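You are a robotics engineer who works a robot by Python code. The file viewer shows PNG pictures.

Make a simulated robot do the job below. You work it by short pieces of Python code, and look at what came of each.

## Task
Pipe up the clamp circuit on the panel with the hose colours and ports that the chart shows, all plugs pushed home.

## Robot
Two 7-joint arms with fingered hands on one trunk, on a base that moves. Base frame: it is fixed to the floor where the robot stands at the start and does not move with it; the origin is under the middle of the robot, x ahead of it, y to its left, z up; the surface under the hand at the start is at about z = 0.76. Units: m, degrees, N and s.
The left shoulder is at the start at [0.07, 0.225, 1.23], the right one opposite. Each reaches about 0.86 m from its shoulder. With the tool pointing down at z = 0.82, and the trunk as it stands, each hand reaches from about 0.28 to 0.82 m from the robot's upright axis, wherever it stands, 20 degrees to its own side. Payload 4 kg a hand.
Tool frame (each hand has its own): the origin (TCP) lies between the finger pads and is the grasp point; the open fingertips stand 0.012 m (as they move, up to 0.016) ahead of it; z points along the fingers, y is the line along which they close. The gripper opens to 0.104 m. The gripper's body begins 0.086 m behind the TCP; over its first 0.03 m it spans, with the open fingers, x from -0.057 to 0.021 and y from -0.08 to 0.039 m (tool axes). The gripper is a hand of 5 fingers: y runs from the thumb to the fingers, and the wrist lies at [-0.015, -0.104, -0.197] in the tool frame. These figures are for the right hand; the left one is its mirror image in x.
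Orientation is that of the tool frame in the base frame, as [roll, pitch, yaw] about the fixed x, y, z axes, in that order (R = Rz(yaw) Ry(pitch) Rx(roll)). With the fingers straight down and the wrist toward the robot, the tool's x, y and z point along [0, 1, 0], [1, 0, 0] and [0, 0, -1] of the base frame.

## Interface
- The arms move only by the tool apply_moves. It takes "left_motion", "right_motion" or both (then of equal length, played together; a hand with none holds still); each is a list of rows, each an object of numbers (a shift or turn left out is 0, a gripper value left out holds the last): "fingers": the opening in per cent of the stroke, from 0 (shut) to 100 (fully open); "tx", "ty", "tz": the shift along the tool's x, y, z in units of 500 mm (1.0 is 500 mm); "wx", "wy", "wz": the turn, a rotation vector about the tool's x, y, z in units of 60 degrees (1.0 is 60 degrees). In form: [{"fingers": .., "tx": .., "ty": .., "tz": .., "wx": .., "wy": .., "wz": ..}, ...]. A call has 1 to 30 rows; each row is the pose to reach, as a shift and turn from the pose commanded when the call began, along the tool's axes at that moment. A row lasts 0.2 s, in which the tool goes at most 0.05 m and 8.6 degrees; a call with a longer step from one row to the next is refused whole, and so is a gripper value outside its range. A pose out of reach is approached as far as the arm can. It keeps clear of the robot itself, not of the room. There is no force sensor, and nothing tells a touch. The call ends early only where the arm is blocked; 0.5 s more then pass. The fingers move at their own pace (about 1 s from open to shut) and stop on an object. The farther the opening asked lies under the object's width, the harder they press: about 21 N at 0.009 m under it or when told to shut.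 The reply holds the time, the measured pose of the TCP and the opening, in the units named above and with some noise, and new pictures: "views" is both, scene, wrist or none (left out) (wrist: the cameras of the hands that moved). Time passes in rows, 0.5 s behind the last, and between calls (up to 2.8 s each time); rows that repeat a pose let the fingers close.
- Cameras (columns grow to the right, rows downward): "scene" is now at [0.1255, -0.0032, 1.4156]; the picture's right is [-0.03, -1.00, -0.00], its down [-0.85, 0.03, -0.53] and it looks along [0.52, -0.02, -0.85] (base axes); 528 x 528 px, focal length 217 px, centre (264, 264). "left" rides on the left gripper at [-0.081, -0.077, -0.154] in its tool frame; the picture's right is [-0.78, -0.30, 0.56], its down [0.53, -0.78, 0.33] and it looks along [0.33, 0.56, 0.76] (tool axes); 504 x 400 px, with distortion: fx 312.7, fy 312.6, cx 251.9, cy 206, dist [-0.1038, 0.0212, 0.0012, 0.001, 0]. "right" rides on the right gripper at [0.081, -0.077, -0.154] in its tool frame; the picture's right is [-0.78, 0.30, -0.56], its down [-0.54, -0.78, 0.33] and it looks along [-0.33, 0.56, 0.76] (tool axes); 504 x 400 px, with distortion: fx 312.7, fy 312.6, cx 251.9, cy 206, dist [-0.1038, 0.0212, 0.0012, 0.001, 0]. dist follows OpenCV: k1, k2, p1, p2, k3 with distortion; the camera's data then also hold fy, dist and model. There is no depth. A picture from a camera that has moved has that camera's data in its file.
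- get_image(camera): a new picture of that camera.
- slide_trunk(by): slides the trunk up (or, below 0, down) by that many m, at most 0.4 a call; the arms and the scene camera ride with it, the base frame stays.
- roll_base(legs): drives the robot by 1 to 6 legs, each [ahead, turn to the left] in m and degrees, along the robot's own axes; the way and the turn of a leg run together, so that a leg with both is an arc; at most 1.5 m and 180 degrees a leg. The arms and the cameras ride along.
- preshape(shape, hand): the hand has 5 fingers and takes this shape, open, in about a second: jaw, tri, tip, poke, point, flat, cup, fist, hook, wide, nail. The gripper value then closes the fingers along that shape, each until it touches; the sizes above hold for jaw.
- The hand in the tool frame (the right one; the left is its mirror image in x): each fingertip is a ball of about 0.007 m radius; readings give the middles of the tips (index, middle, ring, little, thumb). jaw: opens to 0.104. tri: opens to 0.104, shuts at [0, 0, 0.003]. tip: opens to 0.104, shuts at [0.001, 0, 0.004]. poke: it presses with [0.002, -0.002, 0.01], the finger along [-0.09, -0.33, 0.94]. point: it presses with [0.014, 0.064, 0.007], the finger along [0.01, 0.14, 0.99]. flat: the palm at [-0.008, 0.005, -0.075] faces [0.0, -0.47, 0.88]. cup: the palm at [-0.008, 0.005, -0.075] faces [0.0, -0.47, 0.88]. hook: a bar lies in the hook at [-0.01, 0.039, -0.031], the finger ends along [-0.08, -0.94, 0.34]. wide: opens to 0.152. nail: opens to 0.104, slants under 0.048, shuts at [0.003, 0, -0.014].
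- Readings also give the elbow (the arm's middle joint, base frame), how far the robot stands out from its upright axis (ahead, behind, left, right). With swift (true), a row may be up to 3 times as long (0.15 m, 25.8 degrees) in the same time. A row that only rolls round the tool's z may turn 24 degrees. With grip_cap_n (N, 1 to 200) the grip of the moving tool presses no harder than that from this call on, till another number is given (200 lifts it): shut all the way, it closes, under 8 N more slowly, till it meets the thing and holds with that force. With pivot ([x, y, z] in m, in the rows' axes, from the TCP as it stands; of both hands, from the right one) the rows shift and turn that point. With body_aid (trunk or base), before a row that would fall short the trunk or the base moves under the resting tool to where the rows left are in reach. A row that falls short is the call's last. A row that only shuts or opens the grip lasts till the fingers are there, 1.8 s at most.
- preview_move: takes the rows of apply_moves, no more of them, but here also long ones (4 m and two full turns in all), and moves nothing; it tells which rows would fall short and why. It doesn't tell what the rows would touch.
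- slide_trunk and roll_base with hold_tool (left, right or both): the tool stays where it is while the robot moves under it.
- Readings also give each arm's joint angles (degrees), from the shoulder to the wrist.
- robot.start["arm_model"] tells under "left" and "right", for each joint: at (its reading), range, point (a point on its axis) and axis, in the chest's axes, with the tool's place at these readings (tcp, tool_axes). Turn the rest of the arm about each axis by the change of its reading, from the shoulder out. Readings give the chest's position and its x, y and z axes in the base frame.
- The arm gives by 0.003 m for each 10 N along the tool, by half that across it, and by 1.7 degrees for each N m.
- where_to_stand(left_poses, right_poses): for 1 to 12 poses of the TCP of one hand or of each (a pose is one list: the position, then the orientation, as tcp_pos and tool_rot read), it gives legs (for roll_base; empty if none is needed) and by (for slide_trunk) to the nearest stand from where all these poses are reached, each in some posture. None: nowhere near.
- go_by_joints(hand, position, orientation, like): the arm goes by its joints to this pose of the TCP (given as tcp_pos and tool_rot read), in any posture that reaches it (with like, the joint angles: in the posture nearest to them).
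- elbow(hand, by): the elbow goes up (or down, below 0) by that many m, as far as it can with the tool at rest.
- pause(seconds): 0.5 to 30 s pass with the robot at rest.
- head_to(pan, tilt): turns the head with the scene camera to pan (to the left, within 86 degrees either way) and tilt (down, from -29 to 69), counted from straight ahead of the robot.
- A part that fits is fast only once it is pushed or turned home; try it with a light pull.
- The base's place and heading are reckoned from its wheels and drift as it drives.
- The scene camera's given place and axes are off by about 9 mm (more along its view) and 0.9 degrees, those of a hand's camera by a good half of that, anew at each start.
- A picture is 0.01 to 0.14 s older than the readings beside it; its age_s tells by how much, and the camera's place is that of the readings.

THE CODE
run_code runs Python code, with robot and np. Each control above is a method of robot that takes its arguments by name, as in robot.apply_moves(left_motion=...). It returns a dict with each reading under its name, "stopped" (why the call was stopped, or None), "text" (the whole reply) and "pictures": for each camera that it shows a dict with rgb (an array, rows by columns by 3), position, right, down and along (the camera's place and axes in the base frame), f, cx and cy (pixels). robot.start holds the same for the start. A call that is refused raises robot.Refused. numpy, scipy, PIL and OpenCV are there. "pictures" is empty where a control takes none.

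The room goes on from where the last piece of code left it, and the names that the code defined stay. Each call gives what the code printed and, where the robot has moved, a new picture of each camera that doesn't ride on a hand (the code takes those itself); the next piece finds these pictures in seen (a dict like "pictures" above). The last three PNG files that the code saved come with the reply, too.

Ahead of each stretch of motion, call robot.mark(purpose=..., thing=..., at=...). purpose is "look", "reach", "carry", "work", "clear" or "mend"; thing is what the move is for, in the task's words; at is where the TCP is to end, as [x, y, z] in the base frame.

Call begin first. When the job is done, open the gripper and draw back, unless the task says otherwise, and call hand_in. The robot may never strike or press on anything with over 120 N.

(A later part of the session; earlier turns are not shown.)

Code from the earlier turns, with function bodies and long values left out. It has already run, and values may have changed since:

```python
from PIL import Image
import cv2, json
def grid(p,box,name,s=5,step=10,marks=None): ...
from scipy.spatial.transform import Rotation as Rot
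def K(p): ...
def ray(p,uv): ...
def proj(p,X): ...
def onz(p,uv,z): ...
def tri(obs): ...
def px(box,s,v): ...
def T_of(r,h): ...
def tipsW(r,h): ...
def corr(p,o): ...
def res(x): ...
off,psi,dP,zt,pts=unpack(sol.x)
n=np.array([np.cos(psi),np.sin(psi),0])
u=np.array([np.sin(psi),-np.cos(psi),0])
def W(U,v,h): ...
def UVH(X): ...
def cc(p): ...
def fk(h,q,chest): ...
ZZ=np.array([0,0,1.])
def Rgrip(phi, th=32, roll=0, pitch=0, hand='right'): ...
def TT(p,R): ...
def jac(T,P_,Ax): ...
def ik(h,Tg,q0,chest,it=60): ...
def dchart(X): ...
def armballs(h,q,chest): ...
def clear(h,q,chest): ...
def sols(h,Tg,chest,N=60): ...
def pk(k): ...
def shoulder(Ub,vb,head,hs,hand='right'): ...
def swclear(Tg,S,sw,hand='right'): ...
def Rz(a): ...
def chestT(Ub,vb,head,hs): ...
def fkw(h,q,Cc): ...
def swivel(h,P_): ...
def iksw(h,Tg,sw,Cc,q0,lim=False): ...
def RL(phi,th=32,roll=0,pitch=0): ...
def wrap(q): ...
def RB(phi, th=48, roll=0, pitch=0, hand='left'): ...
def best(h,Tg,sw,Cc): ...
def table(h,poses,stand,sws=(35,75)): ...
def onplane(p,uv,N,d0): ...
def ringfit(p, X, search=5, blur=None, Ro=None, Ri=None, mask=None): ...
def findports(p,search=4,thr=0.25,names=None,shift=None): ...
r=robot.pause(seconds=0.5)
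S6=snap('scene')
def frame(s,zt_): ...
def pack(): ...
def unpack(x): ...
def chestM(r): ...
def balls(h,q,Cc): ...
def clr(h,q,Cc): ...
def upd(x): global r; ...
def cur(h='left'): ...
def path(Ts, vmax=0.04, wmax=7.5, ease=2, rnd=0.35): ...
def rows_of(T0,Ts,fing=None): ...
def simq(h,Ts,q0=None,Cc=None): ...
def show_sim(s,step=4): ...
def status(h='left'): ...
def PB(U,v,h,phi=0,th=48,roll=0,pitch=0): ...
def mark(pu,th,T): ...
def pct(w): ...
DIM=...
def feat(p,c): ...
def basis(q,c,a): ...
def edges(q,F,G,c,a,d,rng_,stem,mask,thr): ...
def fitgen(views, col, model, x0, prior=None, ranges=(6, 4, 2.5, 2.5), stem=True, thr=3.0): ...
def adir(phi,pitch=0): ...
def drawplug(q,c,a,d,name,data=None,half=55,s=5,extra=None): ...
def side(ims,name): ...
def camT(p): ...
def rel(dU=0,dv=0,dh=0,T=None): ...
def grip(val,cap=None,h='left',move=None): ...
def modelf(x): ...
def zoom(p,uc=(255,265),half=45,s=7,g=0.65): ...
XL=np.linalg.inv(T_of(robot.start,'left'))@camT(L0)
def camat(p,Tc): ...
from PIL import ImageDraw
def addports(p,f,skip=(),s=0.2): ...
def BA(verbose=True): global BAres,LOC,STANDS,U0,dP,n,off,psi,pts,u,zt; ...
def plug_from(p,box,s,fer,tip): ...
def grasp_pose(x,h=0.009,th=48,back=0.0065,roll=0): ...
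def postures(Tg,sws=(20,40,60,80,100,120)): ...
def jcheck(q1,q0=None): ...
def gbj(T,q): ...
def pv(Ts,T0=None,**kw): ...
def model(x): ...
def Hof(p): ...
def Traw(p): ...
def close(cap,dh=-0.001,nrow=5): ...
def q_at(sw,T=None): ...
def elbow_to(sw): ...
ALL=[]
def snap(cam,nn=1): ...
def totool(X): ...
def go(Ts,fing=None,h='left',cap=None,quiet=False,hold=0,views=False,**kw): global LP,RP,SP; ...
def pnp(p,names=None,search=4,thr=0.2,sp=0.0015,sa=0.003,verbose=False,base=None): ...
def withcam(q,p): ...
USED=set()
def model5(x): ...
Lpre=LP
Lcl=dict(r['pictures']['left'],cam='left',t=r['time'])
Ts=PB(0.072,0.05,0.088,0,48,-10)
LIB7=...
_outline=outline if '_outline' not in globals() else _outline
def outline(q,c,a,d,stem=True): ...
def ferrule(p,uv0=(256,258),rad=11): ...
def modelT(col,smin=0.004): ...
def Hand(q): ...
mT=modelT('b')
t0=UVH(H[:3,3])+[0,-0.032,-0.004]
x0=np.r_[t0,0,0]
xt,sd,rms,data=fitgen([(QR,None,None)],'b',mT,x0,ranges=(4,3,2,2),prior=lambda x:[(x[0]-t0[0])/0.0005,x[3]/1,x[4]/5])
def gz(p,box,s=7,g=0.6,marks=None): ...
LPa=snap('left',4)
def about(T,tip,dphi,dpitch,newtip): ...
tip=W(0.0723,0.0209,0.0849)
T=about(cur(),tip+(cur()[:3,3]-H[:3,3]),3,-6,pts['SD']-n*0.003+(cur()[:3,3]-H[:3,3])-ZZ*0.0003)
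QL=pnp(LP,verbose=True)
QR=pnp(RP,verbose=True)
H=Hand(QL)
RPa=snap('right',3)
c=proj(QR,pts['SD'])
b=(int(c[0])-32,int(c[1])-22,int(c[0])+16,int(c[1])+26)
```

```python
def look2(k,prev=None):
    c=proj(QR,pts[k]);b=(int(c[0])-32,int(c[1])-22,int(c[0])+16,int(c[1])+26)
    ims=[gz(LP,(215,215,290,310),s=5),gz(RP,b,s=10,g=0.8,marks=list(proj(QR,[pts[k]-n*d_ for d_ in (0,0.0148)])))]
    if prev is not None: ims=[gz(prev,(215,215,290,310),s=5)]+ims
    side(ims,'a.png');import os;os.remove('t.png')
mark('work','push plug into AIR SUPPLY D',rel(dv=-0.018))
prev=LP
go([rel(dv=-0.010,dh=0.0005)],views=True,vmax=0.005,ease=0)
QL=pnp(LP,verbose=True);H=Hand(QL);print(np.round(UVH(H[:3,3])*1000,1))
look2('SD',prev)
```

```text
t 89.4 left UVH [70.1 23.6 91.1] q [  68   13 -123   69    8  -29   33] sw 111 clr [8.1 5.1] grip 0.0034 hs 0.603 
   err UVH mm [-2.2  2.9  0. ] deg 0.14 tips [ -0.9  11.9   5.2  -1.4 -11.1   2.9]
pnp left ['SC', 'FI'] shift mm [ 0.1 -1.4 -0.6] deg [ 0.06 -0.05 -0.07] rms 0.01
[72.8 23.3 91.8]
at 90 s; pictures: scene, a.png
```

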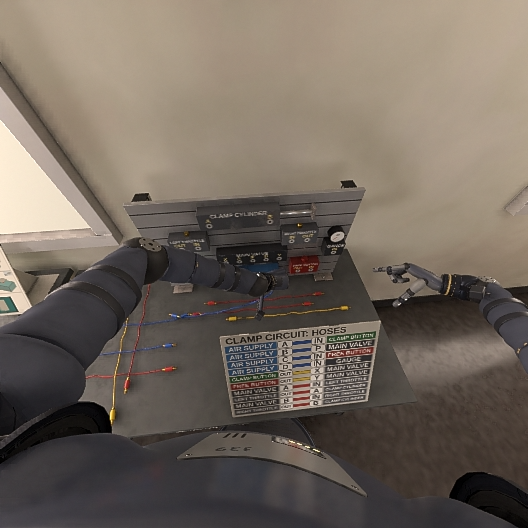

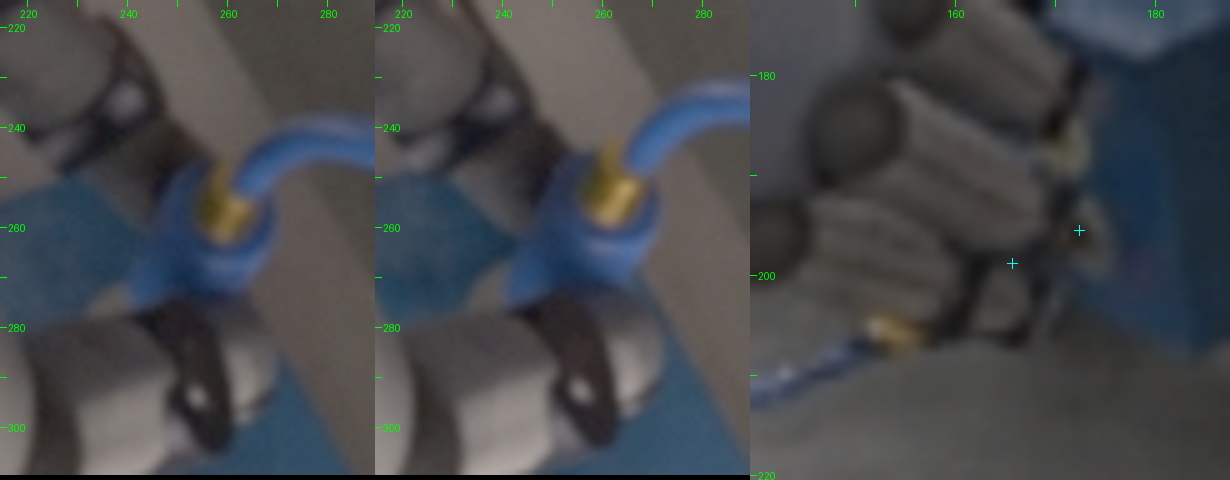

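```python
QR=pnp(RP);fr=ferrule(RP,(154,206),4);print(fr)
X,e=tri([(QR,fr[0]),(QL,(263,252.5))]);print(np.round(UVH(X)*1000,1),e)
an=np.linspace(0,6.28,24)[:,None];ci=u*np.cos(an)+ZZ*np.sin(an)
def ghost(k,depth=0): 
    P0=pts[k]+n*depth;return np.vstack([P0-n*0.0148+0.0064*ci,P0-n*0.0393+0.0064*ci,P0-n*0.047+0.003*ci])
def dots(im,q,X,box,s,col=(255,255,255)):
    D=ImageDraw.Draw(im)
    for x_,y_ in proj(q,X).reshape(-1,2): D.point(((x_+.5-box[0])*s,(y_+.5-box[1])*s),fill=col);D.point(((x_+.5-box[0])*s+1,(y_+.5-box[1])*s),fill=col)
    return im
b1_=(220,230,285,305);b2_=(143,178,188,218)
i1=dots(gz(LP,b1_,s=8),QL,ghost('SD'),b1_,8);i1=dots(i1,QL,pts['SD']+0.009*ci,b1_,8,(0,255,0))
i2=dots(gz(RP,b2_,s=14,g=0.6),QR,ghost('SD'),b2_,14)
side([i1,i2],'a.png');import os;os.remove('t.png')
```

```text
(array([154.3458, 205.5902]), np.float64(16.084184664300956))
[70.9 38.8 85.4] [np.float64(0.001019146054662461), np.float64(0.0010191460546626094)]
at 90 s; pictures: a.png
```

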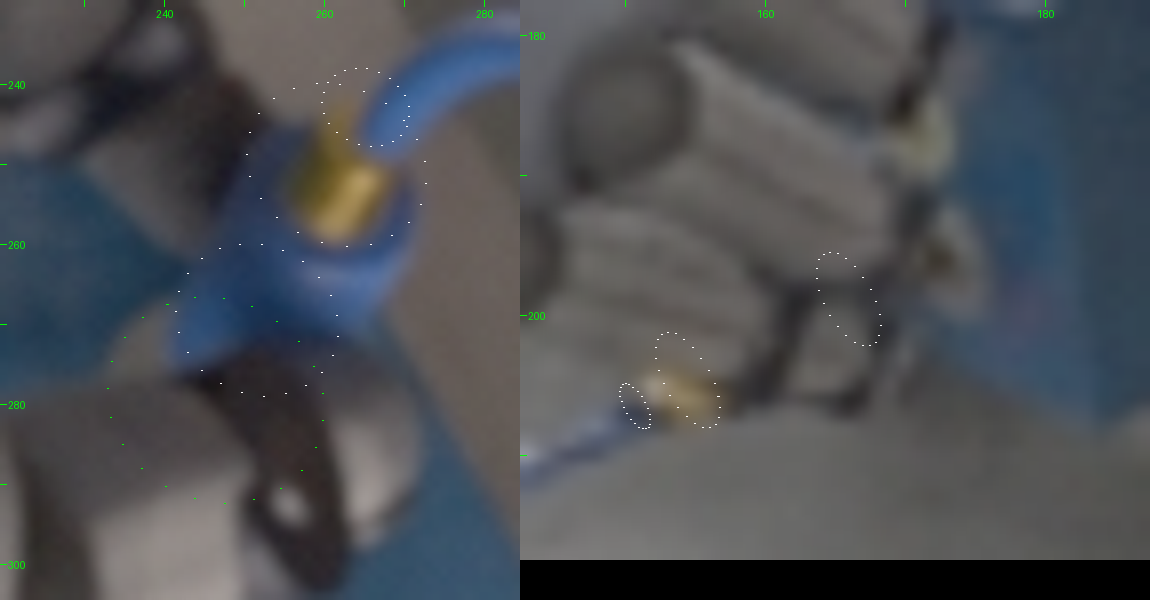

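```python
prev=LP;T0=cur()
T1=rel(0.0005,-0.002,0.0006);T2=rel(0.0005,-0.006,0.0006);T3=rel(0.0005,-0.009,0.0006)
upd(robot.apply_moves(left_motion=rows_of(T0,[T0,T1,T2,T3],0),grip_cap_n=200,views='wrist'));status();print(r['left_fingertips'][0],r['left_fingertips'][4])
LP=dict(r['pictures']['left'],cam='left',t=r['time']);ALL.append(LP);RP=snap('right',2)
QL=pnp(LP,verbose=True);H=Hand(QL);print(np.round(UVH(H[:3,3])*1000,1));QR=pnp(RP)
i1=dots(gz(LP,b1_,s=7),QL,ghost('SD',0.0148),b1_,7)
i2=dots(gz(RP,b2_,s=13,g=0.6),QR,ghost('SD',0.0148),b2_,13)
side([i1,i2],'a.png');os.remove('t.png')
```

```text
t 90.8 left UVH [71.8 17.9 92.3] q [  68   13 -123   68    9  -28   33] sw 111 clr [8.5 4.4] grip 0.0019 hs 0.604 
[-0.0023, 0.0099, 0.0049] [-0.0007, -0.0091, 0.0025]
pnp left ['SC', 'FI'] shift mm [ 0.7 -1.  -0.3] deg [ 0.04 -0.02 -0.09] rms 0.01
[73.2 17.5 92.3]
at 91 s; pictures: scene, a.png
```

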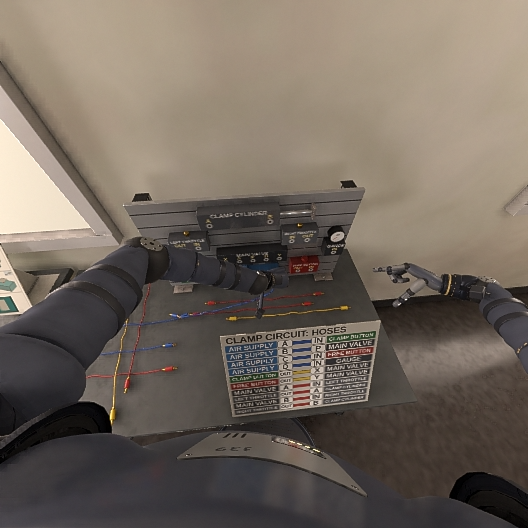

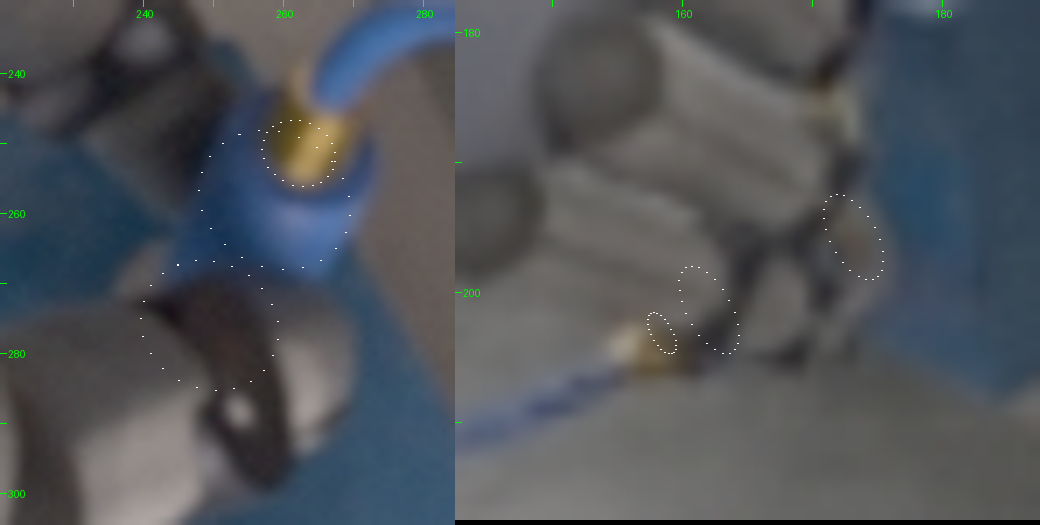

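```python
def seat_view(k,name='a.png',depth=0.0148):
    c=proj(QR,pts[k]-n*0.02);b2=(int(c[0])-22,int(c[1])-20,int(c[0])+23,int(c[1])+20);b1=(215,220,295,310)
    i1=dots(gz(LP,b1,s=5),QL,ghost(k,depth),b1,5);i2=dots(gz(RP,b2,s=11,g=0.6),QR,ghost(k,depth),b2,11)
    side([i1,i2],name);os.remove('t.png')
def grab():
    global LP,RP,QL,QR,H
    if 'left' in r['pictures']: LP=dict(r['pictures']['left'],cam='left',t=r['time']);ALL.append(LP)
    RP=snap('right',2);QL=pnp(LP);H=Hand(QL);QR=pnp(RP);print('hand',np.round(UVH(H[:3,3])*1000,1),list(QL.get('f_',[])))
T0=cur()
Ta=rel(0,0.003,0);Tb=about(rel(-0.001,0.019,-0.0045),rel(-0.001,0.019,-0.0045)[:3,3],-3,4,rel(-0.001,0.019,-0.0045)[:3,3])
upd(robot.apply_moves(left_motion=rows_of(T0,[Ta,Ta,Ta]+path([Ta,Tb],vmax=0.008,ease=1),pct(0.02)),views='wrist'));status()
grab();seat_view('SD',depth=0.0085)
```

```text
t 92.6 left UVH [71.7 31.4 88. ] q [  65   15 -120   72   -2  -32   34] sw 107 clr [7.9 6.2] grip 0.0184 hs 0.603 
hand [72.2 30.3 87.5] ['SC']
at 93 s; pictures: scene, a.png
```

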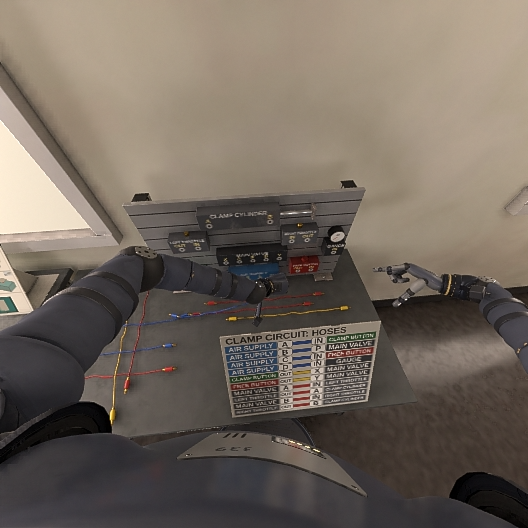

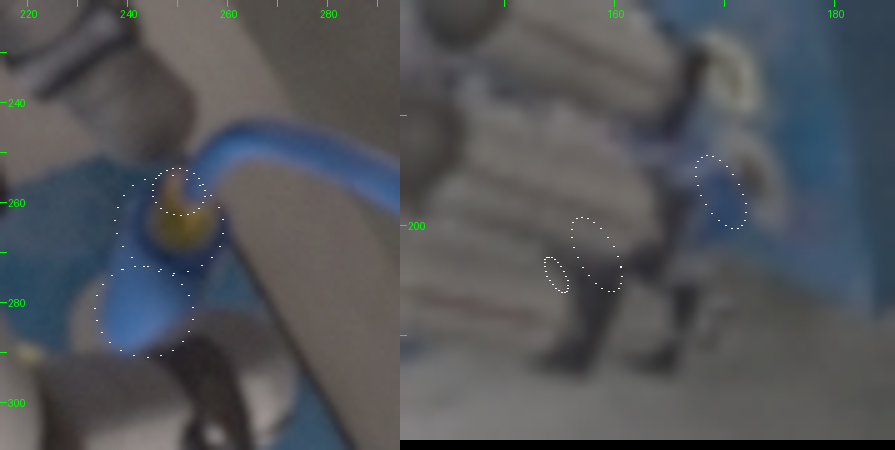

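```python
T0=cur();Ta=rel(-0.0005,0.0065,0.0008)
rows=[Ta,Ta,Ta,Ta]+[rel(dv=-d_,T=Ta) for d_ in (0.003,0.006,0.009,0.012)]
upd(robot.apply_moves(left_motion=rows_of(T0,rows,[pct(0.02),0,0,0,0,0,0,0]),views='wrist'));status();print(r['left_fingertips'][0],r['left_fingertips'][4],UVH(rows[-1][:3,3]))
grab();seat_view('SD')
```

```text
t 95.4 left UVH [70.9 33.7 87.8] q [  65   15 -120   71   -1  -31   34] sw 107 clr [7.8 6.4] grip 0.003 hs 0.604 
[-0.0053, 0.0026, 0.0037] [-0.0024, -0.0084, 0.0018] [0.0712 0.0259 0.0888]
hand [71.4 33.9 86.9] ['SC']
at 96 s; pictures: scene, a.png
```

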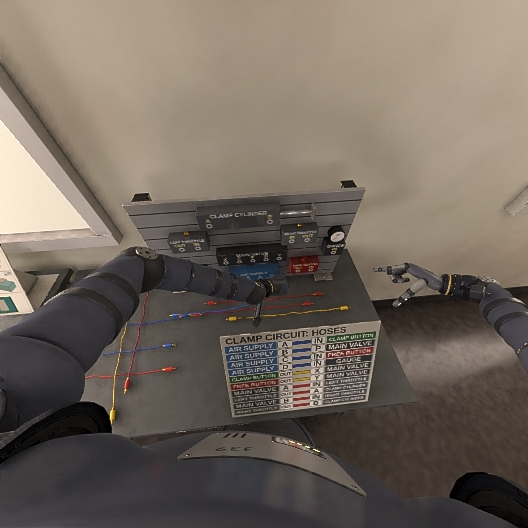

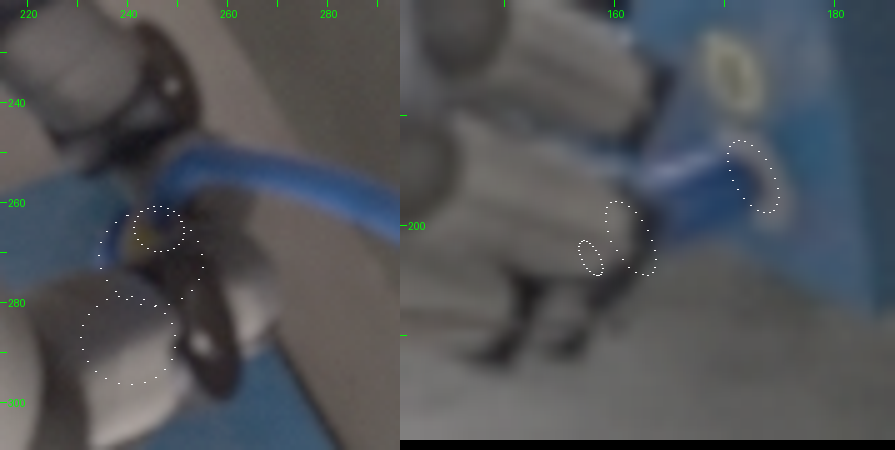

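```python
RP0=RP
go([rel(dv=-0.005)],views=True,vmax=0.003,ease=0)
grab();seat_view('SD')
```

```text
t 96.8 left UVH [70.  32.  81.6] q [  65   15 -120   70   -1  -30   34] sw 107 clr [7.8 6.3] grip 0.0008 hs 0.604 
   err UVH mm [-0.9  3.2 -6.2] deg 0.54 tips [-1.7  0.1  2.  -5.9 -3.  -0.3]
hand [70.8 29.9 82.4] ['SC']
at 97 s; pictures: scene, a.png
```

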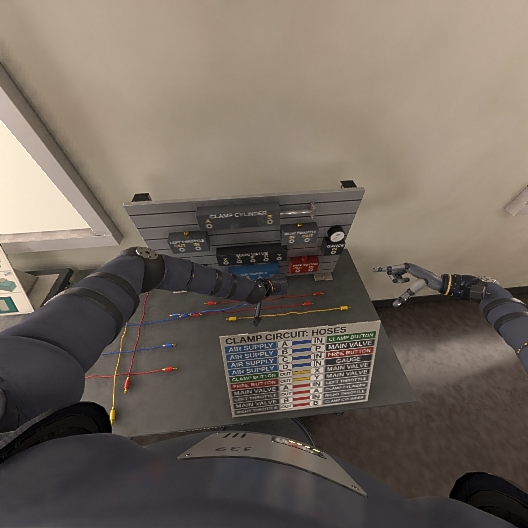

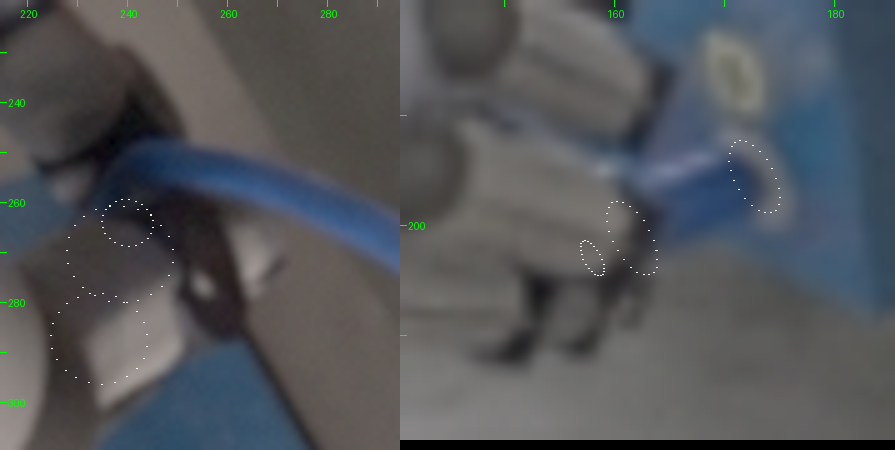

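```python
T0=cur()
rows=[rel(0,0.008,0),rel(0,0.012,0),rel(0,0.012,0),rel(0,0.012,0)]
upd(robot.apply_moves(left_motion=rows_of(T0,rows,[0,pct(0.022),pct(0.022),pct(0.022)]),views='wrist'));status()
go([PB(0.072,0.025,0.0885,0,48,-10)],fing=pct(0.02),views=True,vmax=0.006)
grab();seat_view('SD','b.png',depth=0.0085)
mark('work','try plug in AIR SUPPLY D with a light pull',rel(dv=0.004))
T0=cur();rows=[T0]*4+[rel(dv=0.002),rel(dv=0.004)]
upd(robot.apply_moves(left_motion=rows_of(T0,rows,0),grip_cap_n=6,views='wrist'));status();print(r['left_fingertips'][0],r['left_fingertips'][4])
grab();seat_view('SD',depth=0.0085)
```

```text
t 98.2 left UVH [69.  32.6 88.5] q [  65   16 -120   72   -2  -32   33] sw 106 clr [7.7 6.5] grip 0.0242 hs 0.603 
t 99.5 left UVH [73.5 25.3 88. ] q [  63   15 -118   70   -5  -32   34] sw 105 clr [7.6 6.1] grip 0.0208 hs 0.603 
   err UVH mm [ 1.5  0.3 -0.5] deg 0.19 tips [  0.7  17.2   3.7  -0.3 -17.5   2.7]
hand [74.3 25.8 87.8] ['G', 'SC']
t 102.0 left UVH [72.4 27.1 88.4] q [  64   15 -119   71   -5  -33   36] sw 106 clr [7.6 6.2] grip 0.0062 hs 0.601 
[-0.0017, 0.0093, 0.0041] [0.001, -0.0152, 0.0031]
hand [73.3 25.6 87.7] ['G', 'SC']
at 102 s; pictures: scene, b.png, a.png
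```

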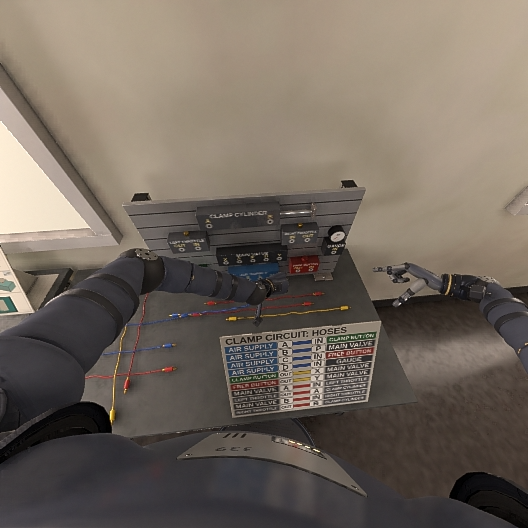

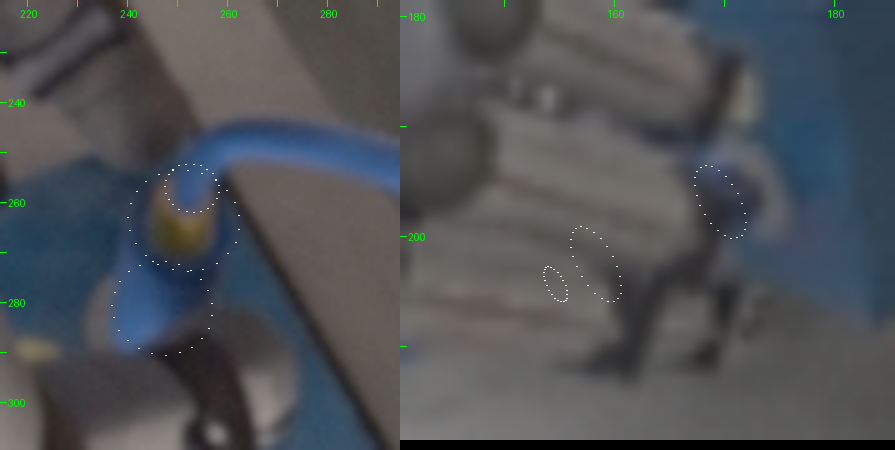

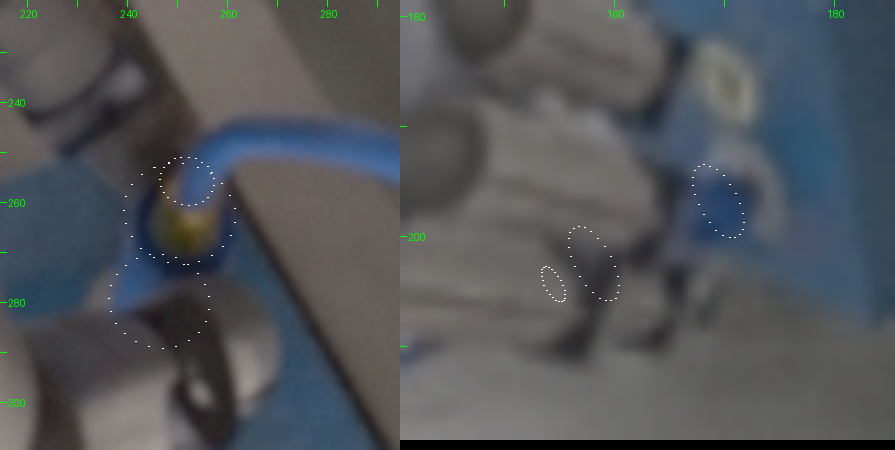

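```python
USED.add('SD')
mark('clear','plug in AIR SUPPLY D',PB(-0.05,0.09,0.19))
T0=cur();wp=[rel(0,0.012,0.03),PB(-0.05,0.085,0.19,5,48,-5)]
ps=path([T0]+wp,vmax=0.035);s=simq('left',ps);print(np.round(np.min([x[2] for x in s],0)*100,1),np.round(s[-1][0]),s[-1][3])
rows=[T0,T0]+ps
upd(robot.apply_moves(left_motion=rows_of(T0,rows,pct(0.026)),grip_cap_n=200,views='wrist'));status()
LP=snap('left',4);RP=snap('right',4);QL=pnp(LP,verbose=True);QR=pnp(RP,verbose=True);SP=snap('scene',3)
def mS(k,col): return lambda x:(pts[k]+u*x[0]-n*x[1]+ZZ*x[2]-adir(x[3],x[4])*x[5]/2,adir(x[3],x[4]),dict(DIM[col],Lb=x[5]))
c=proj(QL,pts['SD']-n*0.02);b1=(int(c[0])-35,int(c[1])-35,int(c[0])+35,int(c[1])+35);c=proj(QR,pts['SD']-n*0.02);b2=(int(c[0])-22,int(c[1])-20,int(c[0])+23,int(c[1])+20)
side([dots(gz(LP,b1,s=7),QL,ghost('SD',0.0148),b1,7),dots(gz(RP,b2,s=12,g=0.7),QR,ghost('SD',0.0148),b2,12)],'a.png');os.remove('t.png')
grid(SP,(140,285,300,345),'b.png',7)
```

```text
[-0.9  6.6] [  73.   44. -120.  112.  -11.  -46.   37.] 107.04669840045368
t 105.3 left UVH [-50.9  86.7 187.6] q [  72   44 -120  111  -11  -45   36] sw 107 clr [-0.5 12.4] grip 0.0277 hs 0.604 
pnp left ['RO', 'G', 'MX', 'SA', 'SB', 'SC', 'FO', 'FI'] shift mm [0.6 0.2 0.7] deg [ 0.15 -0.06  0.  ] rms 0.08
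pnp right ['CB', 'LO', 'LI', 'RI', 'RO', 'G', 'MX', 'MA', 'MP', 'MB', 'MY', 'KI', 'SA', 'SB', 'SC', 'FO', 'FI'] shift mm [-0.2  1.6 -0.9] deg [-0.1   0.07  0.05] rms 0.06
at 105 s; pictures: scene, a.png, b.png
```

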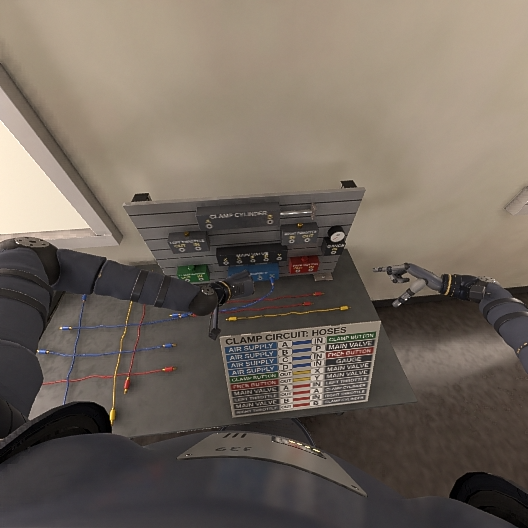

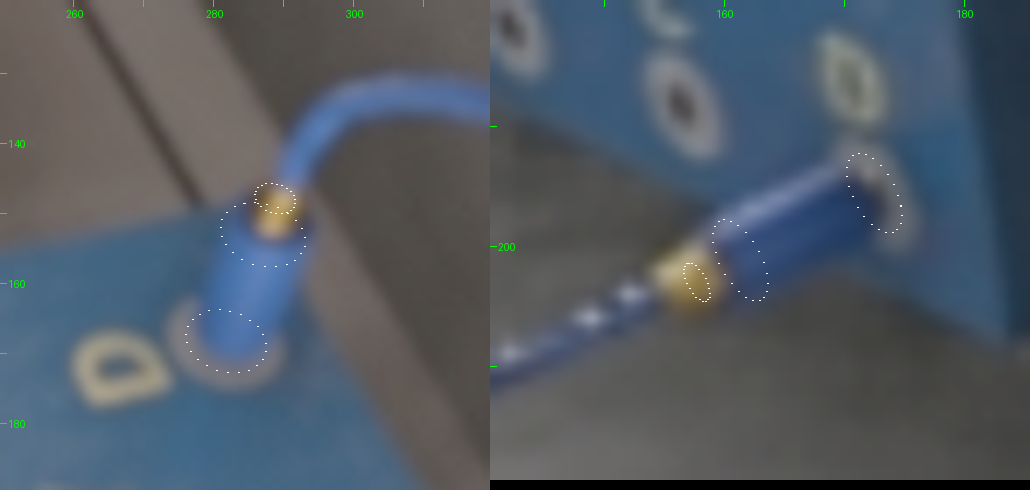

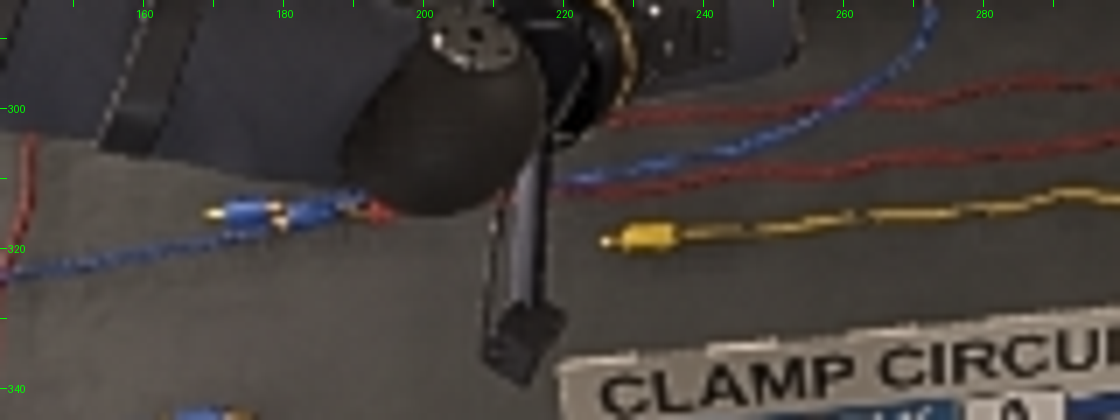

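```python
def chart_shift(p):
    out=[]
    for box in [(222,340,262,380),(335,325,375,365),(240,385,300,410)]:
        t=S6['rgb'][box[1]:box[3],box[0]:box[2]];im=p['rgb'][box[1]-8:box[3]+8,box[0]-8:box[2]+8];m=cv2.matchTemplate(im,t,cv2.TM_CCOEFF_NORMED);j=np.unravel_index(m.argmax(),m.shape);out.append((j[1]-8,j[0]-8,round(float(m.max()),2)))
    return out
print(chart_shift(SP))
def check(ps,minc=0.018,verbose=True):
    s=simq('left',ps);c=np.array([x[2] for x in s]);c0=clr('left',r['left_joint angles'],chestM(r));ok=all(x[1] for x in s)
    good=ok and c[:,0].min()>=min(minc,c0[0]-0.002) and c[:,1].min()>=min(0.015,c0[1]-0.002)
    if verbose or not good: print('check',good,'ik',ok,'min clr',np.round(c.min(0)*100,1),'at',int(c[:,0].argmin()),'/',len(s),'end',np.round(s[-1][0]).astype(int),'sw %.0f'%s[-1][3])
    return good
class Unsafe(Exception): pass
def go(Ts,fing=None,h='left',cap=None,quiet=False,hold=0,views=False,pre=0,minc=0.018,force=False,**kw):
    global LP,RP,SP
    T0=cur(h);rows=[T0]*pre+path([T0]+list(Ts),**kw);rows+=[rows[-1]]*hold;ex={} if cap is None else dict(grip_cap_n=cap)
    if h=='left' and not force and not check(rows,minc,verbose=False): raise Unsafe()
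    if fing is not None and not hasattr(fing,'__len__'): fing=[fing]*len(rows)
    elif fing is not None: fing=list(np.interp(np.linspace(0,1,len(rows)),np.linspace(0,1,len(fing)),fing))
    for i in range(0,len(rows),30):
        m=rows_of(T0,rows[i:i+30],None if fing is None else fing[i:i+30]);a={h+'_motion':m}
        if views and i+30>=len(rows): a['views']='wrist'
        upd(robot.apply_moves(**a,**ex));T0=rows[min(i+29,len(rows)-1)]
        if r['stopped']: break
    if views and h in r['pictures']: LP=dict(r['pictures'][h],cam=h,t=r['time']);ALL.append(LP)
    e=cur(h)[:3,3]-Ts[-1][:3,3]
    if not quiet: status(h);print('   err',np.round(np.array([e@u,-e@n,e[2]])*1000,1),'tips',np.round(np.array(r[h+'_fingertips'])[[0,4]].ravel()*1000,1))
    return not r['stopped']
pL=plug_from(SP,(140,285),7,(277,211),(207,214));print(pL)
Th=grasp_pose(pL[0],0.045,back=0.006)
wp=[PB(-0.2,0.08,0.15,25),Th]
mark('reach','blue hose second plug',grasp_pose(pL[0]))
go(wp,fing=pct(0.024),views=True)
LP=snap('left',3)
x,sd,rms,data=fitgen([(cc(LP),None,None)],'b',model,pL[0],ranges=(6,4,3,2));print(x,sd,rms)
side([drawplug(cc(LP),*model(x),None,data[0],half=75,s=4)],'a.png')
```

```text
[(np.int64(0), np.int64(0), 0.98), (np.int64(0), np.int64(0), 0.98), (np.int64(0), np.int64(0), 0.99)]
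(array([-0.3258,  0.0862, 86.7596]), np.float64(0.03953997725490925))
t 108.5 left UVH [-316.6   84.7   45.7] q [  44   41 -101   79    2  -82   76] sw 102 clr [10.   9.1] grip 0.0228 hs 0.603 
   err [ 3.2 -1.8  0.7] tips [ -0.2  18.9   5.1   0.1 -19.9   2.7]
[ -0.321    0.0824 100.2007] [0.0002 0.0001 1.3577] 0.428548536217047
at 109 s; pictures: scene, a.png
```

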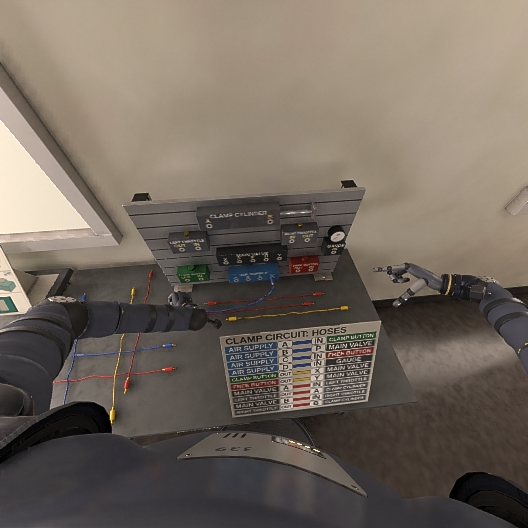

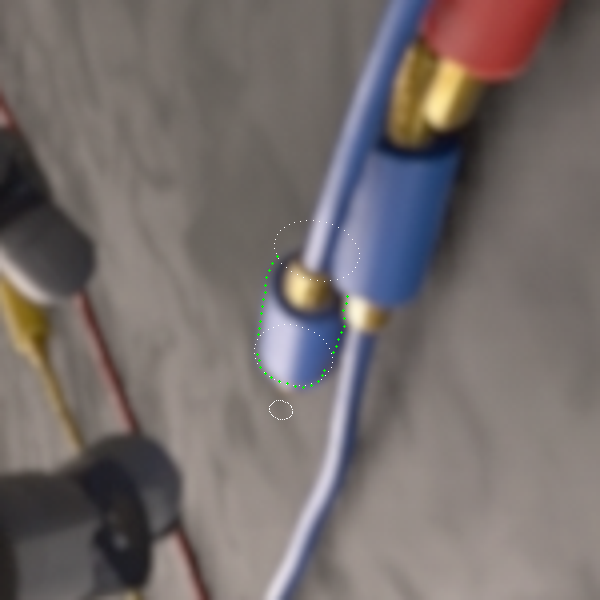

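```python
HR=0.005
def model(x): return W(x[0],x[1],HR),adir(x[2]),DIM[COL]
COL='b';QL=pnp(LP,verbose=True)
uc=proj(cc(LP),W(x[0],x[1],0.0065));box=(int(uc[0])-75,int(uc[1])-75)
for nm,v,h in [('hose',(357,350),0.003),('hose',(345,420),0.0025),('hose',(333,480),0.0025),('hose',(283,595),0.0025),('b2 ferrule',(368,315),0.005),('b2 body',(395,220),0.005),('b1 front',(293,353),0.005),('b1 tip',(285,392),0.004),('b1 rear',(308,288),0.005),('b1 rear',(308,288),0.009)]:
    print(nm,np.round(UVH(onz(QL,px(box,4,v),zt+h))*1000,1))
RP=snap('right',4);QR=pnp(RP);c=proj(QR,W(-0.32,0.085,0.005));gz(RP,(int(c[0])-25,int(c[1])-18,int(c[0])+25,int(c[1])+18),s=14,g=0.9,marks=[c]);print(np.round((Hand(QL)[:3,3]-cur()[:3,3])*1000,1))
```

```text
pnp left ['KO'] shift mm [-0.4  0.8  0. ] deg [-0.03 -0.01 -0.02] rms 0.00
hose [-320.5   93.3    3. ]
hose [-336.3   97.3    2.5]
hose [-350.8  101.2    2.5]
hose [-396.7  104.8    2.5]
b2 ferrule [-308.4   93.9    5. ]
b2 body [-289.3   90.7    5. ]
b1 front [-338.1   82.7    5. ]
b1 tip [-350.5   83.7    4. ]
b1 rear [-322.2   80.     5. ]
b1 rear [-314.1   84.3    9. ]
[0.8 1.8 0.2]
at 109 s; pictures: t.png
```

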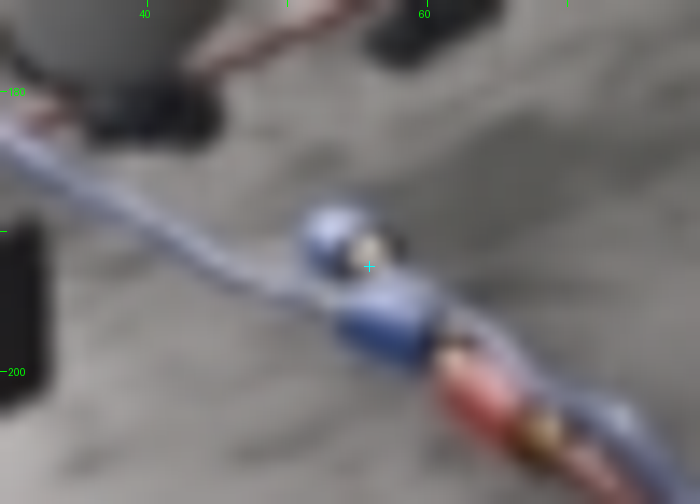

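```python
dv0=-0.0015
A=grasp_pose([-0.351,0.0755+dv0,87],0.03,back=0.0026);B=grasp_pose([-0.351,0.0755+dv0,87],0.0085,back=0.0026)
C=grasp_pose([-0.345,0.085+dv0,87],0.0085,back=0.0026);D_=grasp_pose([-0.326,0.0845+dv0,87],0.008,back=0.0036)
go([A,B,C,D_],fing=pct(0.021),views=True,vmax=0.01,rnd=0.15)
LP=snap('left',3);QL=pnp(LP,verbose=True)
T=Hand(QL);tp=np.array(r['left_fingertips'])@T[:3,:3].T+T[:3,3];print(np.round(UVH(tp[[0,4]])*1000,1))
x,sd,rms,data=fitgen([(QL,None,None)],'b',model,[-0.326,0.0835,87],ranges=(6,4,3,2));print(x,sd,rms)
side([drawplug(QL,*model(x),None,data[0],half=55,s=5,extra=tp)],'a.png')
```

```text
t 111.0 left UVH [-325.    83.2    9.5] q [  41   36 -102   69    0  -77   78] sw 104 clr [11.7  8.9] grip 0.0179 hs 0.603 
   err [-2.6 -0.   1.5] tips [ -0.1  18.    4.    1.  -18.2   4. ]
no ports
[[-326.2   63.9    7.5]
 [-329.   100.     8.2]]
[ -0.321    0.0948 135.8517] [0.0004 0.0003 1.5236] 0.5253838846723465
at 111 s; pictures: scene, a.png
```

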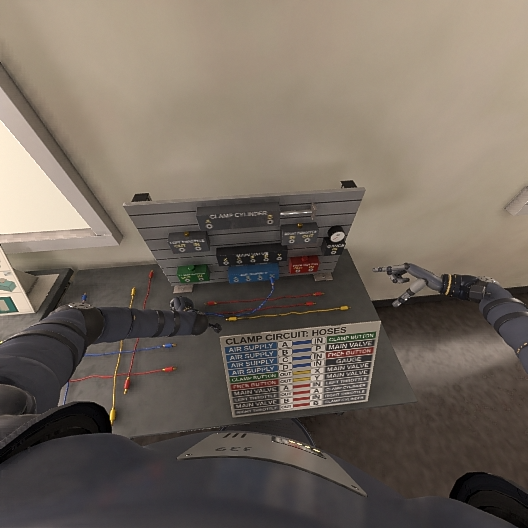

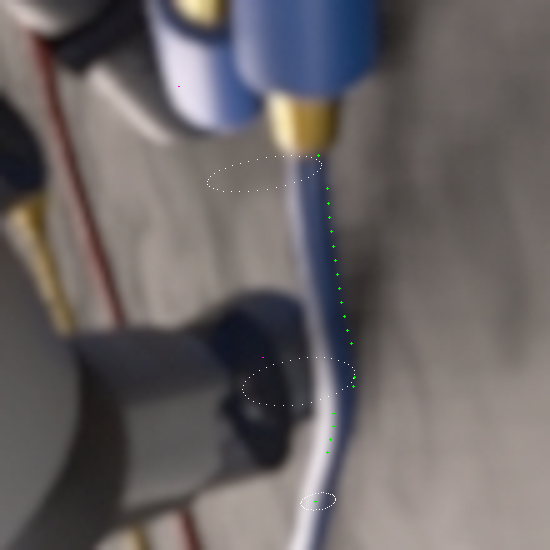

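```python
RP=snap('right',4);QR=pnp(RP);c=proj(QR,W(-0.3,0.085,0.005))
side([gz(LP,(190,120,330,340),s=3,g=0.9),gz(RP,(max(0,int(c[0])-35),int(c[1])-28,int(c[0])+35,int(c[1])+27),s=11,g=0.9)],'a.png');os.remove('t.png')
```

```text
at 111 s; pictures: a.png
```

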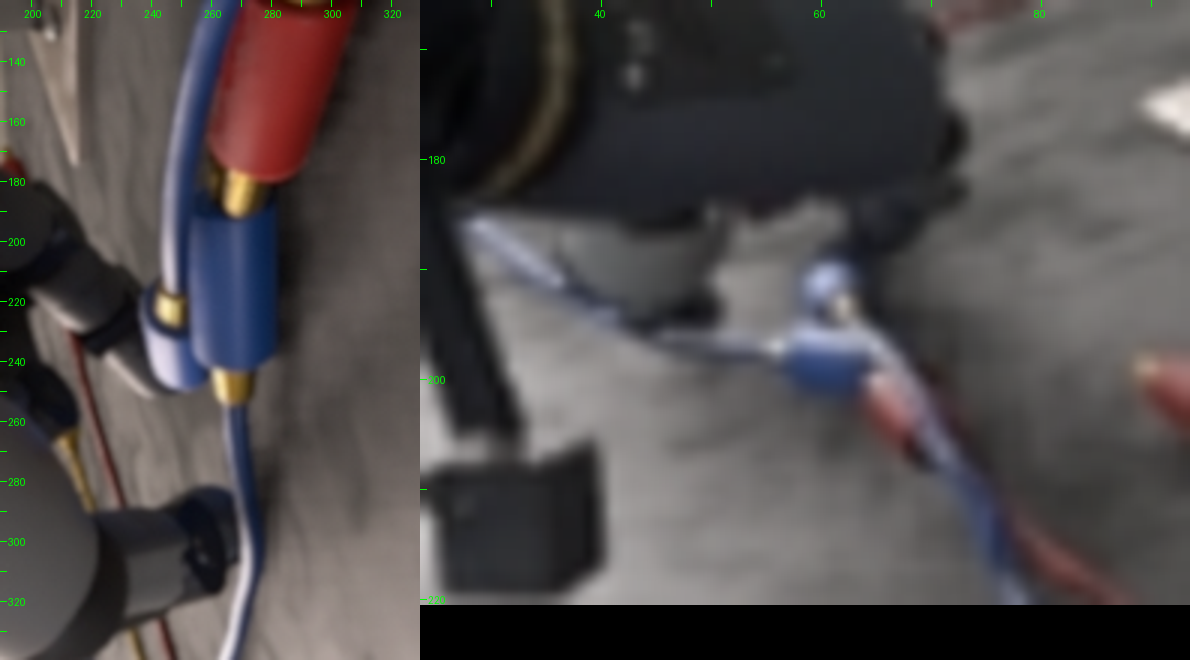

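```python
for nm,a,b in [('b1 ferrule',(246,221.5),(62.3,193.2)),('b1 body',(248.5,233),(61,191.7)),('b2 ferrule',(267.3,248.5),(56,197)),('b2 body',(267,213),(60.5,198.5))]:
    X,e=tri([(QL,a),(QR,b)]);print(nm,np.round(UVH(X)*1000,1),np.round(e,4),np.round(UVH(onz(QL,a,zt+0.005))*1000,1),np.round(UVH(onz(QL,a,zt+0.008))*1000,1))
```

```text
b1 ferrule [-283.4   80.5   13.2] [0.0001 0.0001] [-311.4   60.6    5. ] [-301.2   67.9    8. ]
b1 body [-298.6   77.9   10.6] [0.0009 0.0009] [-315.1   66.6    5. ] [-304.6   73.4    8. ]
b2 ferrule [-286.8   96.2    7.9] [0.0007 0.0007] [-293.4   92.1    5. ] [-284.4   97.2    8. ]
b2 body [-262.4   93.7   10.5] [0.0008 0.0008] [-274.3   84.7    5. ] [-266.7   90.3    8. ]
at 111 s; pictures: none, as the robot has not moved
```

```python
go([rel(0,-0.009,0.0005),rel(0.016,-0.0085,0.0)],fing=pct(0.026),views=True,vmax=0.008,rnd=0.15)
LP=snap('left',3);QL=pnp(LP,verbose=True)
T=Hand(QL);tp=np.array(r['left_fingertips'])@T[:3,:3].T+T[:3,3];print(np.round(UVH(tp[[0,4]])*1000,1))
RP=snap('right',4);QR=pnp(RP);c=proj(QR,W(-0.3,0.085,0.005))
side([gz(LP,(200,170,320,330),s=4,g=0.9,marks=proj(QL,tp[[0,4]])),gz(RP,(max(0,int(c[0])-25),int(c[1])-28,int(c[0])+25,int(c[1])+27),s=11,g=0.9)],'a.png');os.remove('t.png')
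```

```text
t 112.8 left UVH [-307.7   75.3    7.6] q [  41   34 -101   67    1  -77   77] sw 102 clr [10.9  8.1] grip 0.0245 hs 0.603 
   err [ 1.4  0.6 -1.9] tips [ -0.1  19.7   4.6  -0.4 -21.6   2.8]
no ports
[[-309.8   55.1    6.4]
 [-310.6   96.4    7.3]]
at 113 s; pictures: scene, a.png
```

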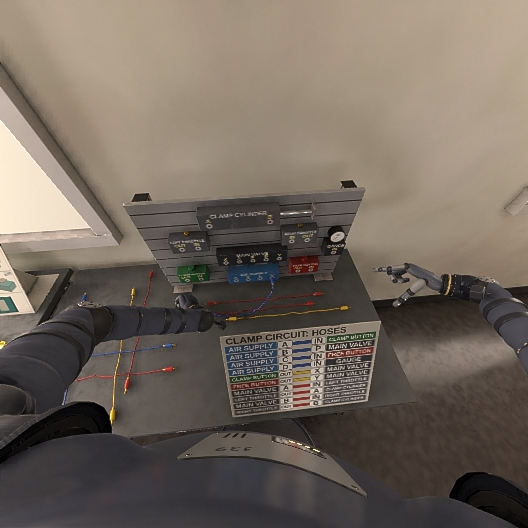

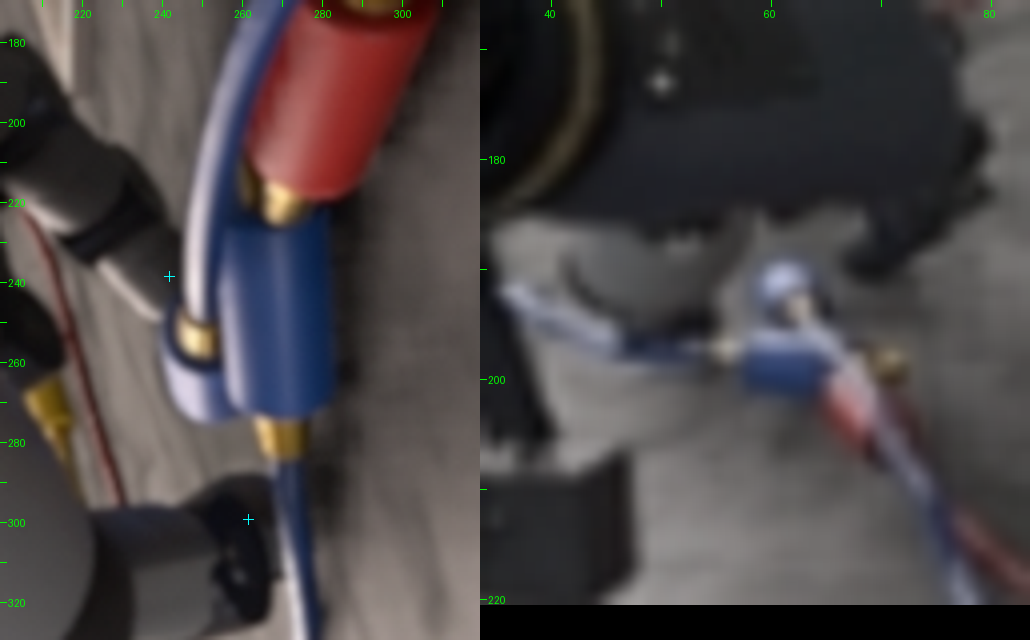

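```python
go([rel(0.007,-0.001,0.0)],fing=pct(0.022),views=True,vmax=0.005,ease=0)
Lpre=LP
upd(robot.apply_moves(left_motion=rows_of(cur(),[cur()]*4,0),grip_cap_n=5,views='wrist'));status();print(r['left_fingertips'][0],r['left_fingertips'][4])
Lcl=dict(r['pictures']['left'],cam='left',t=r['time']);ALL.append(Lcl)
b=(215,215,290,310);side([gz(Lpre,b,s=5,g=0.9),gz(Lcl,b,s=5,g=0.9)],'a.png');os.remove('t.png')
wp=[rel(0.005,0,0.05),PB(-0.15,0.085,0.17,55,48,0),PB(0.1,0.07,0.22,5,50,20),PB(0.2956,0.055,0.213,0,53,25)]
ps=path([cur()]+wp);check(ps);show_sim(simq('left',ps),3)
```

```text
t 113.7 left UVH [-301.7   74.8   10. ] q [  41   33 -100   66    1  -77   76] sw 101 clr [10.4  7.9] grip 0.0203 hs 0.603 
   err [-1.   0.4  2.4] tips [  0.4  15.1   3.1   0.4 -15.6   2.7]
t 115.2 left UVH [-301.9   74.6   10.2] q [  41   33 -100   66    1  -77   76] sw 101 clr [10.4  7.9] grip 0.0082 hs 0.603 
[-0.0003, 0.0116, 0.0044] [0.0002, -0.0113, 0.0032]
check False ik True min clr [-1.6  7.9] at 10 / 20 end [  58   -4 -104   58  -41  -36   71] sw 84
   0 [  42   35 -100   70    1  -79   76] True [10.   7.9] sw 100
   3 [  49   41 -102   93   -1  -87   67] True [3.8 9.8] sw 96
   6 [  56   40 -106  107   -6  -86   56] True [ 0.8 12.2] sw 92
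   9 [  60   36 -108  108  -16  -73   55] True [-1.6 12.9] sw 92
   10 [  60   34 -109  106  -19  -67   56] True [-1.6 12.8] sw 92
   12 [  62   30 -109  101  -27  -54   59] True [-0.8 12.1] sw 93
   15 [  61   16 -107   85  -34  -44   64] True [ 1.3 10.8] sw 89
   18 [  59   -1 -104   61  -39  -37   70] True [3.  9.9] sw 84
   19 [  58   -4 -104   58  -41  -36   71] True [3.2 9.8] sw 84
at 115 s; pictures: scene, a.png
```

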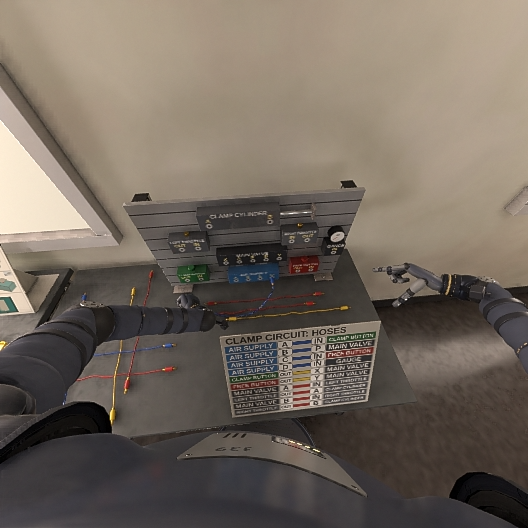

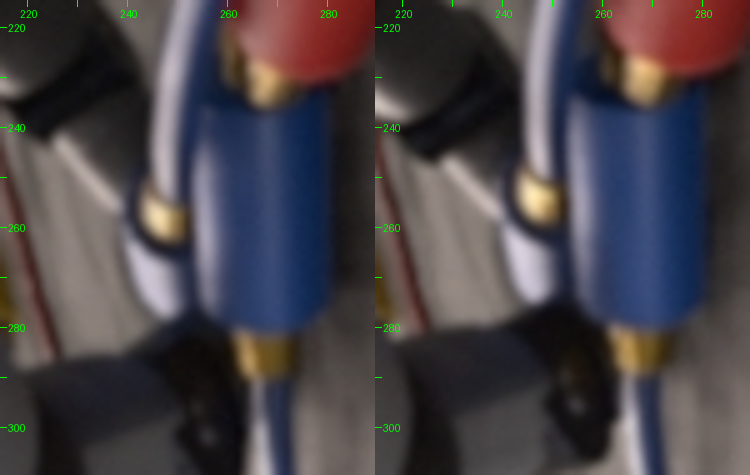

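```python
wp=[rel(0.002,0,0.05),PB(-0.285,0.08,0.12,50),PB(-0.19,0.06,0.18,5,48,0),PB(0.05,0.056,0.215,0,49,15),PB(0.2956,0.052,0.214,0,53,25)]
ps=path([cur()]+wp,vmax=0.045,wmax=8.2);print(len(ps))
if check(ps):
    mark('carry','blue hose plug to GAUGE IN',PB(0.2956,0.019,0.213))
    go(wp,vmax=0.045,wmax=8.2,views=True)
    RP=snap('right');QL=pnp(LP,verbose=True);QR=pnp(RP,verbose=True);H=Hand(QL);print(np.round(UVH(H[:3,3])*1000,1))
    c=proj(QR,pts['G']-n*0.025);b2=(int(c[0])-45,int(c[1])-35,int(c[0])+35,int(c[1])+40)
    side([gz(LP,(215,215,290,310),s=6),gz(RP,b2,s=8,g=0.7,marks=proj(QR,[pts['G']-n*d_ for d_ in (0,0.02,0.035)]))],'a.png');os.remove('t.png')
```

```text
24
check False ik True min clr [1.5 7.9] at 15 / 24 end [ 56  -3 -99  57 -43 -34  68] sw 78
at 115 s; pictures: none, as the robot has not moved
```

```python
wp=[rel(0.002,0,0.05),PB(-0.285,0.08,0.12,50),PB(-0.19,0.058,0.17,5,48,10),PB(0.05,0.054,0.19,0,50,25),PB(0.2956,0.052,0.214,0,53,25)]
ps=path([cur()]+wp,vmax=0.045,wmax=8.2);print(len(ps))
if check(ps):
    mark('carry','blue hose plug to GAUGE IN',PB(0.2956,0.019,0.213))
    go(wp,vmax=0.045,wmax=8.2,views=True)
    RP=snap('right');QL=pnp(LP,verbose=True);QR=pnp(RP,verbose=True);H=Hand(QL);print(np.round(UVH(H[:3,3])*1000,1))
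    c=proj(QR,pts['G']-n*0.025);b2=(int(c[0])-45,int(c[1])-35,int(c[0])+35,int(c[1])+40)
    side([gz(LP,(215,215,290,310),s=6),gz(RP,b2,s=8,g=0.7,marks=proj(QR,[pts['G']-n*d_ for d_ in (0,0.02,0.035)]))],'a.png');os.remove('t.png')
```

```text
24
check True ik True min clr [3.4 7.9] at 23 / 24 end [  57   -4 -102   57  -42  -35   70] sw 81
t 120.5 left UVH [297.6  50.2 212.4] q [ 56  -4 -99  57 -43 -34  69] sw 78 clr [3.5 9.3] grip 0.0048 hs 0.603 
   err [ 2.  -1.8 -1.6] tips [ -0.5  12.3   4.8   0.3 -11.8   2.8]
no ports
pnp right ['CB', 'LO', 'LI', 'G', 'SA', 'SB', 'SC', 'FI'] shift mm [-0.1  1.6 -0.8] deg [-0.12  0.08  0.06] rms 0.08
[297.3  50.2 213.4]
at 121 s; pictures: scene, a.png
```

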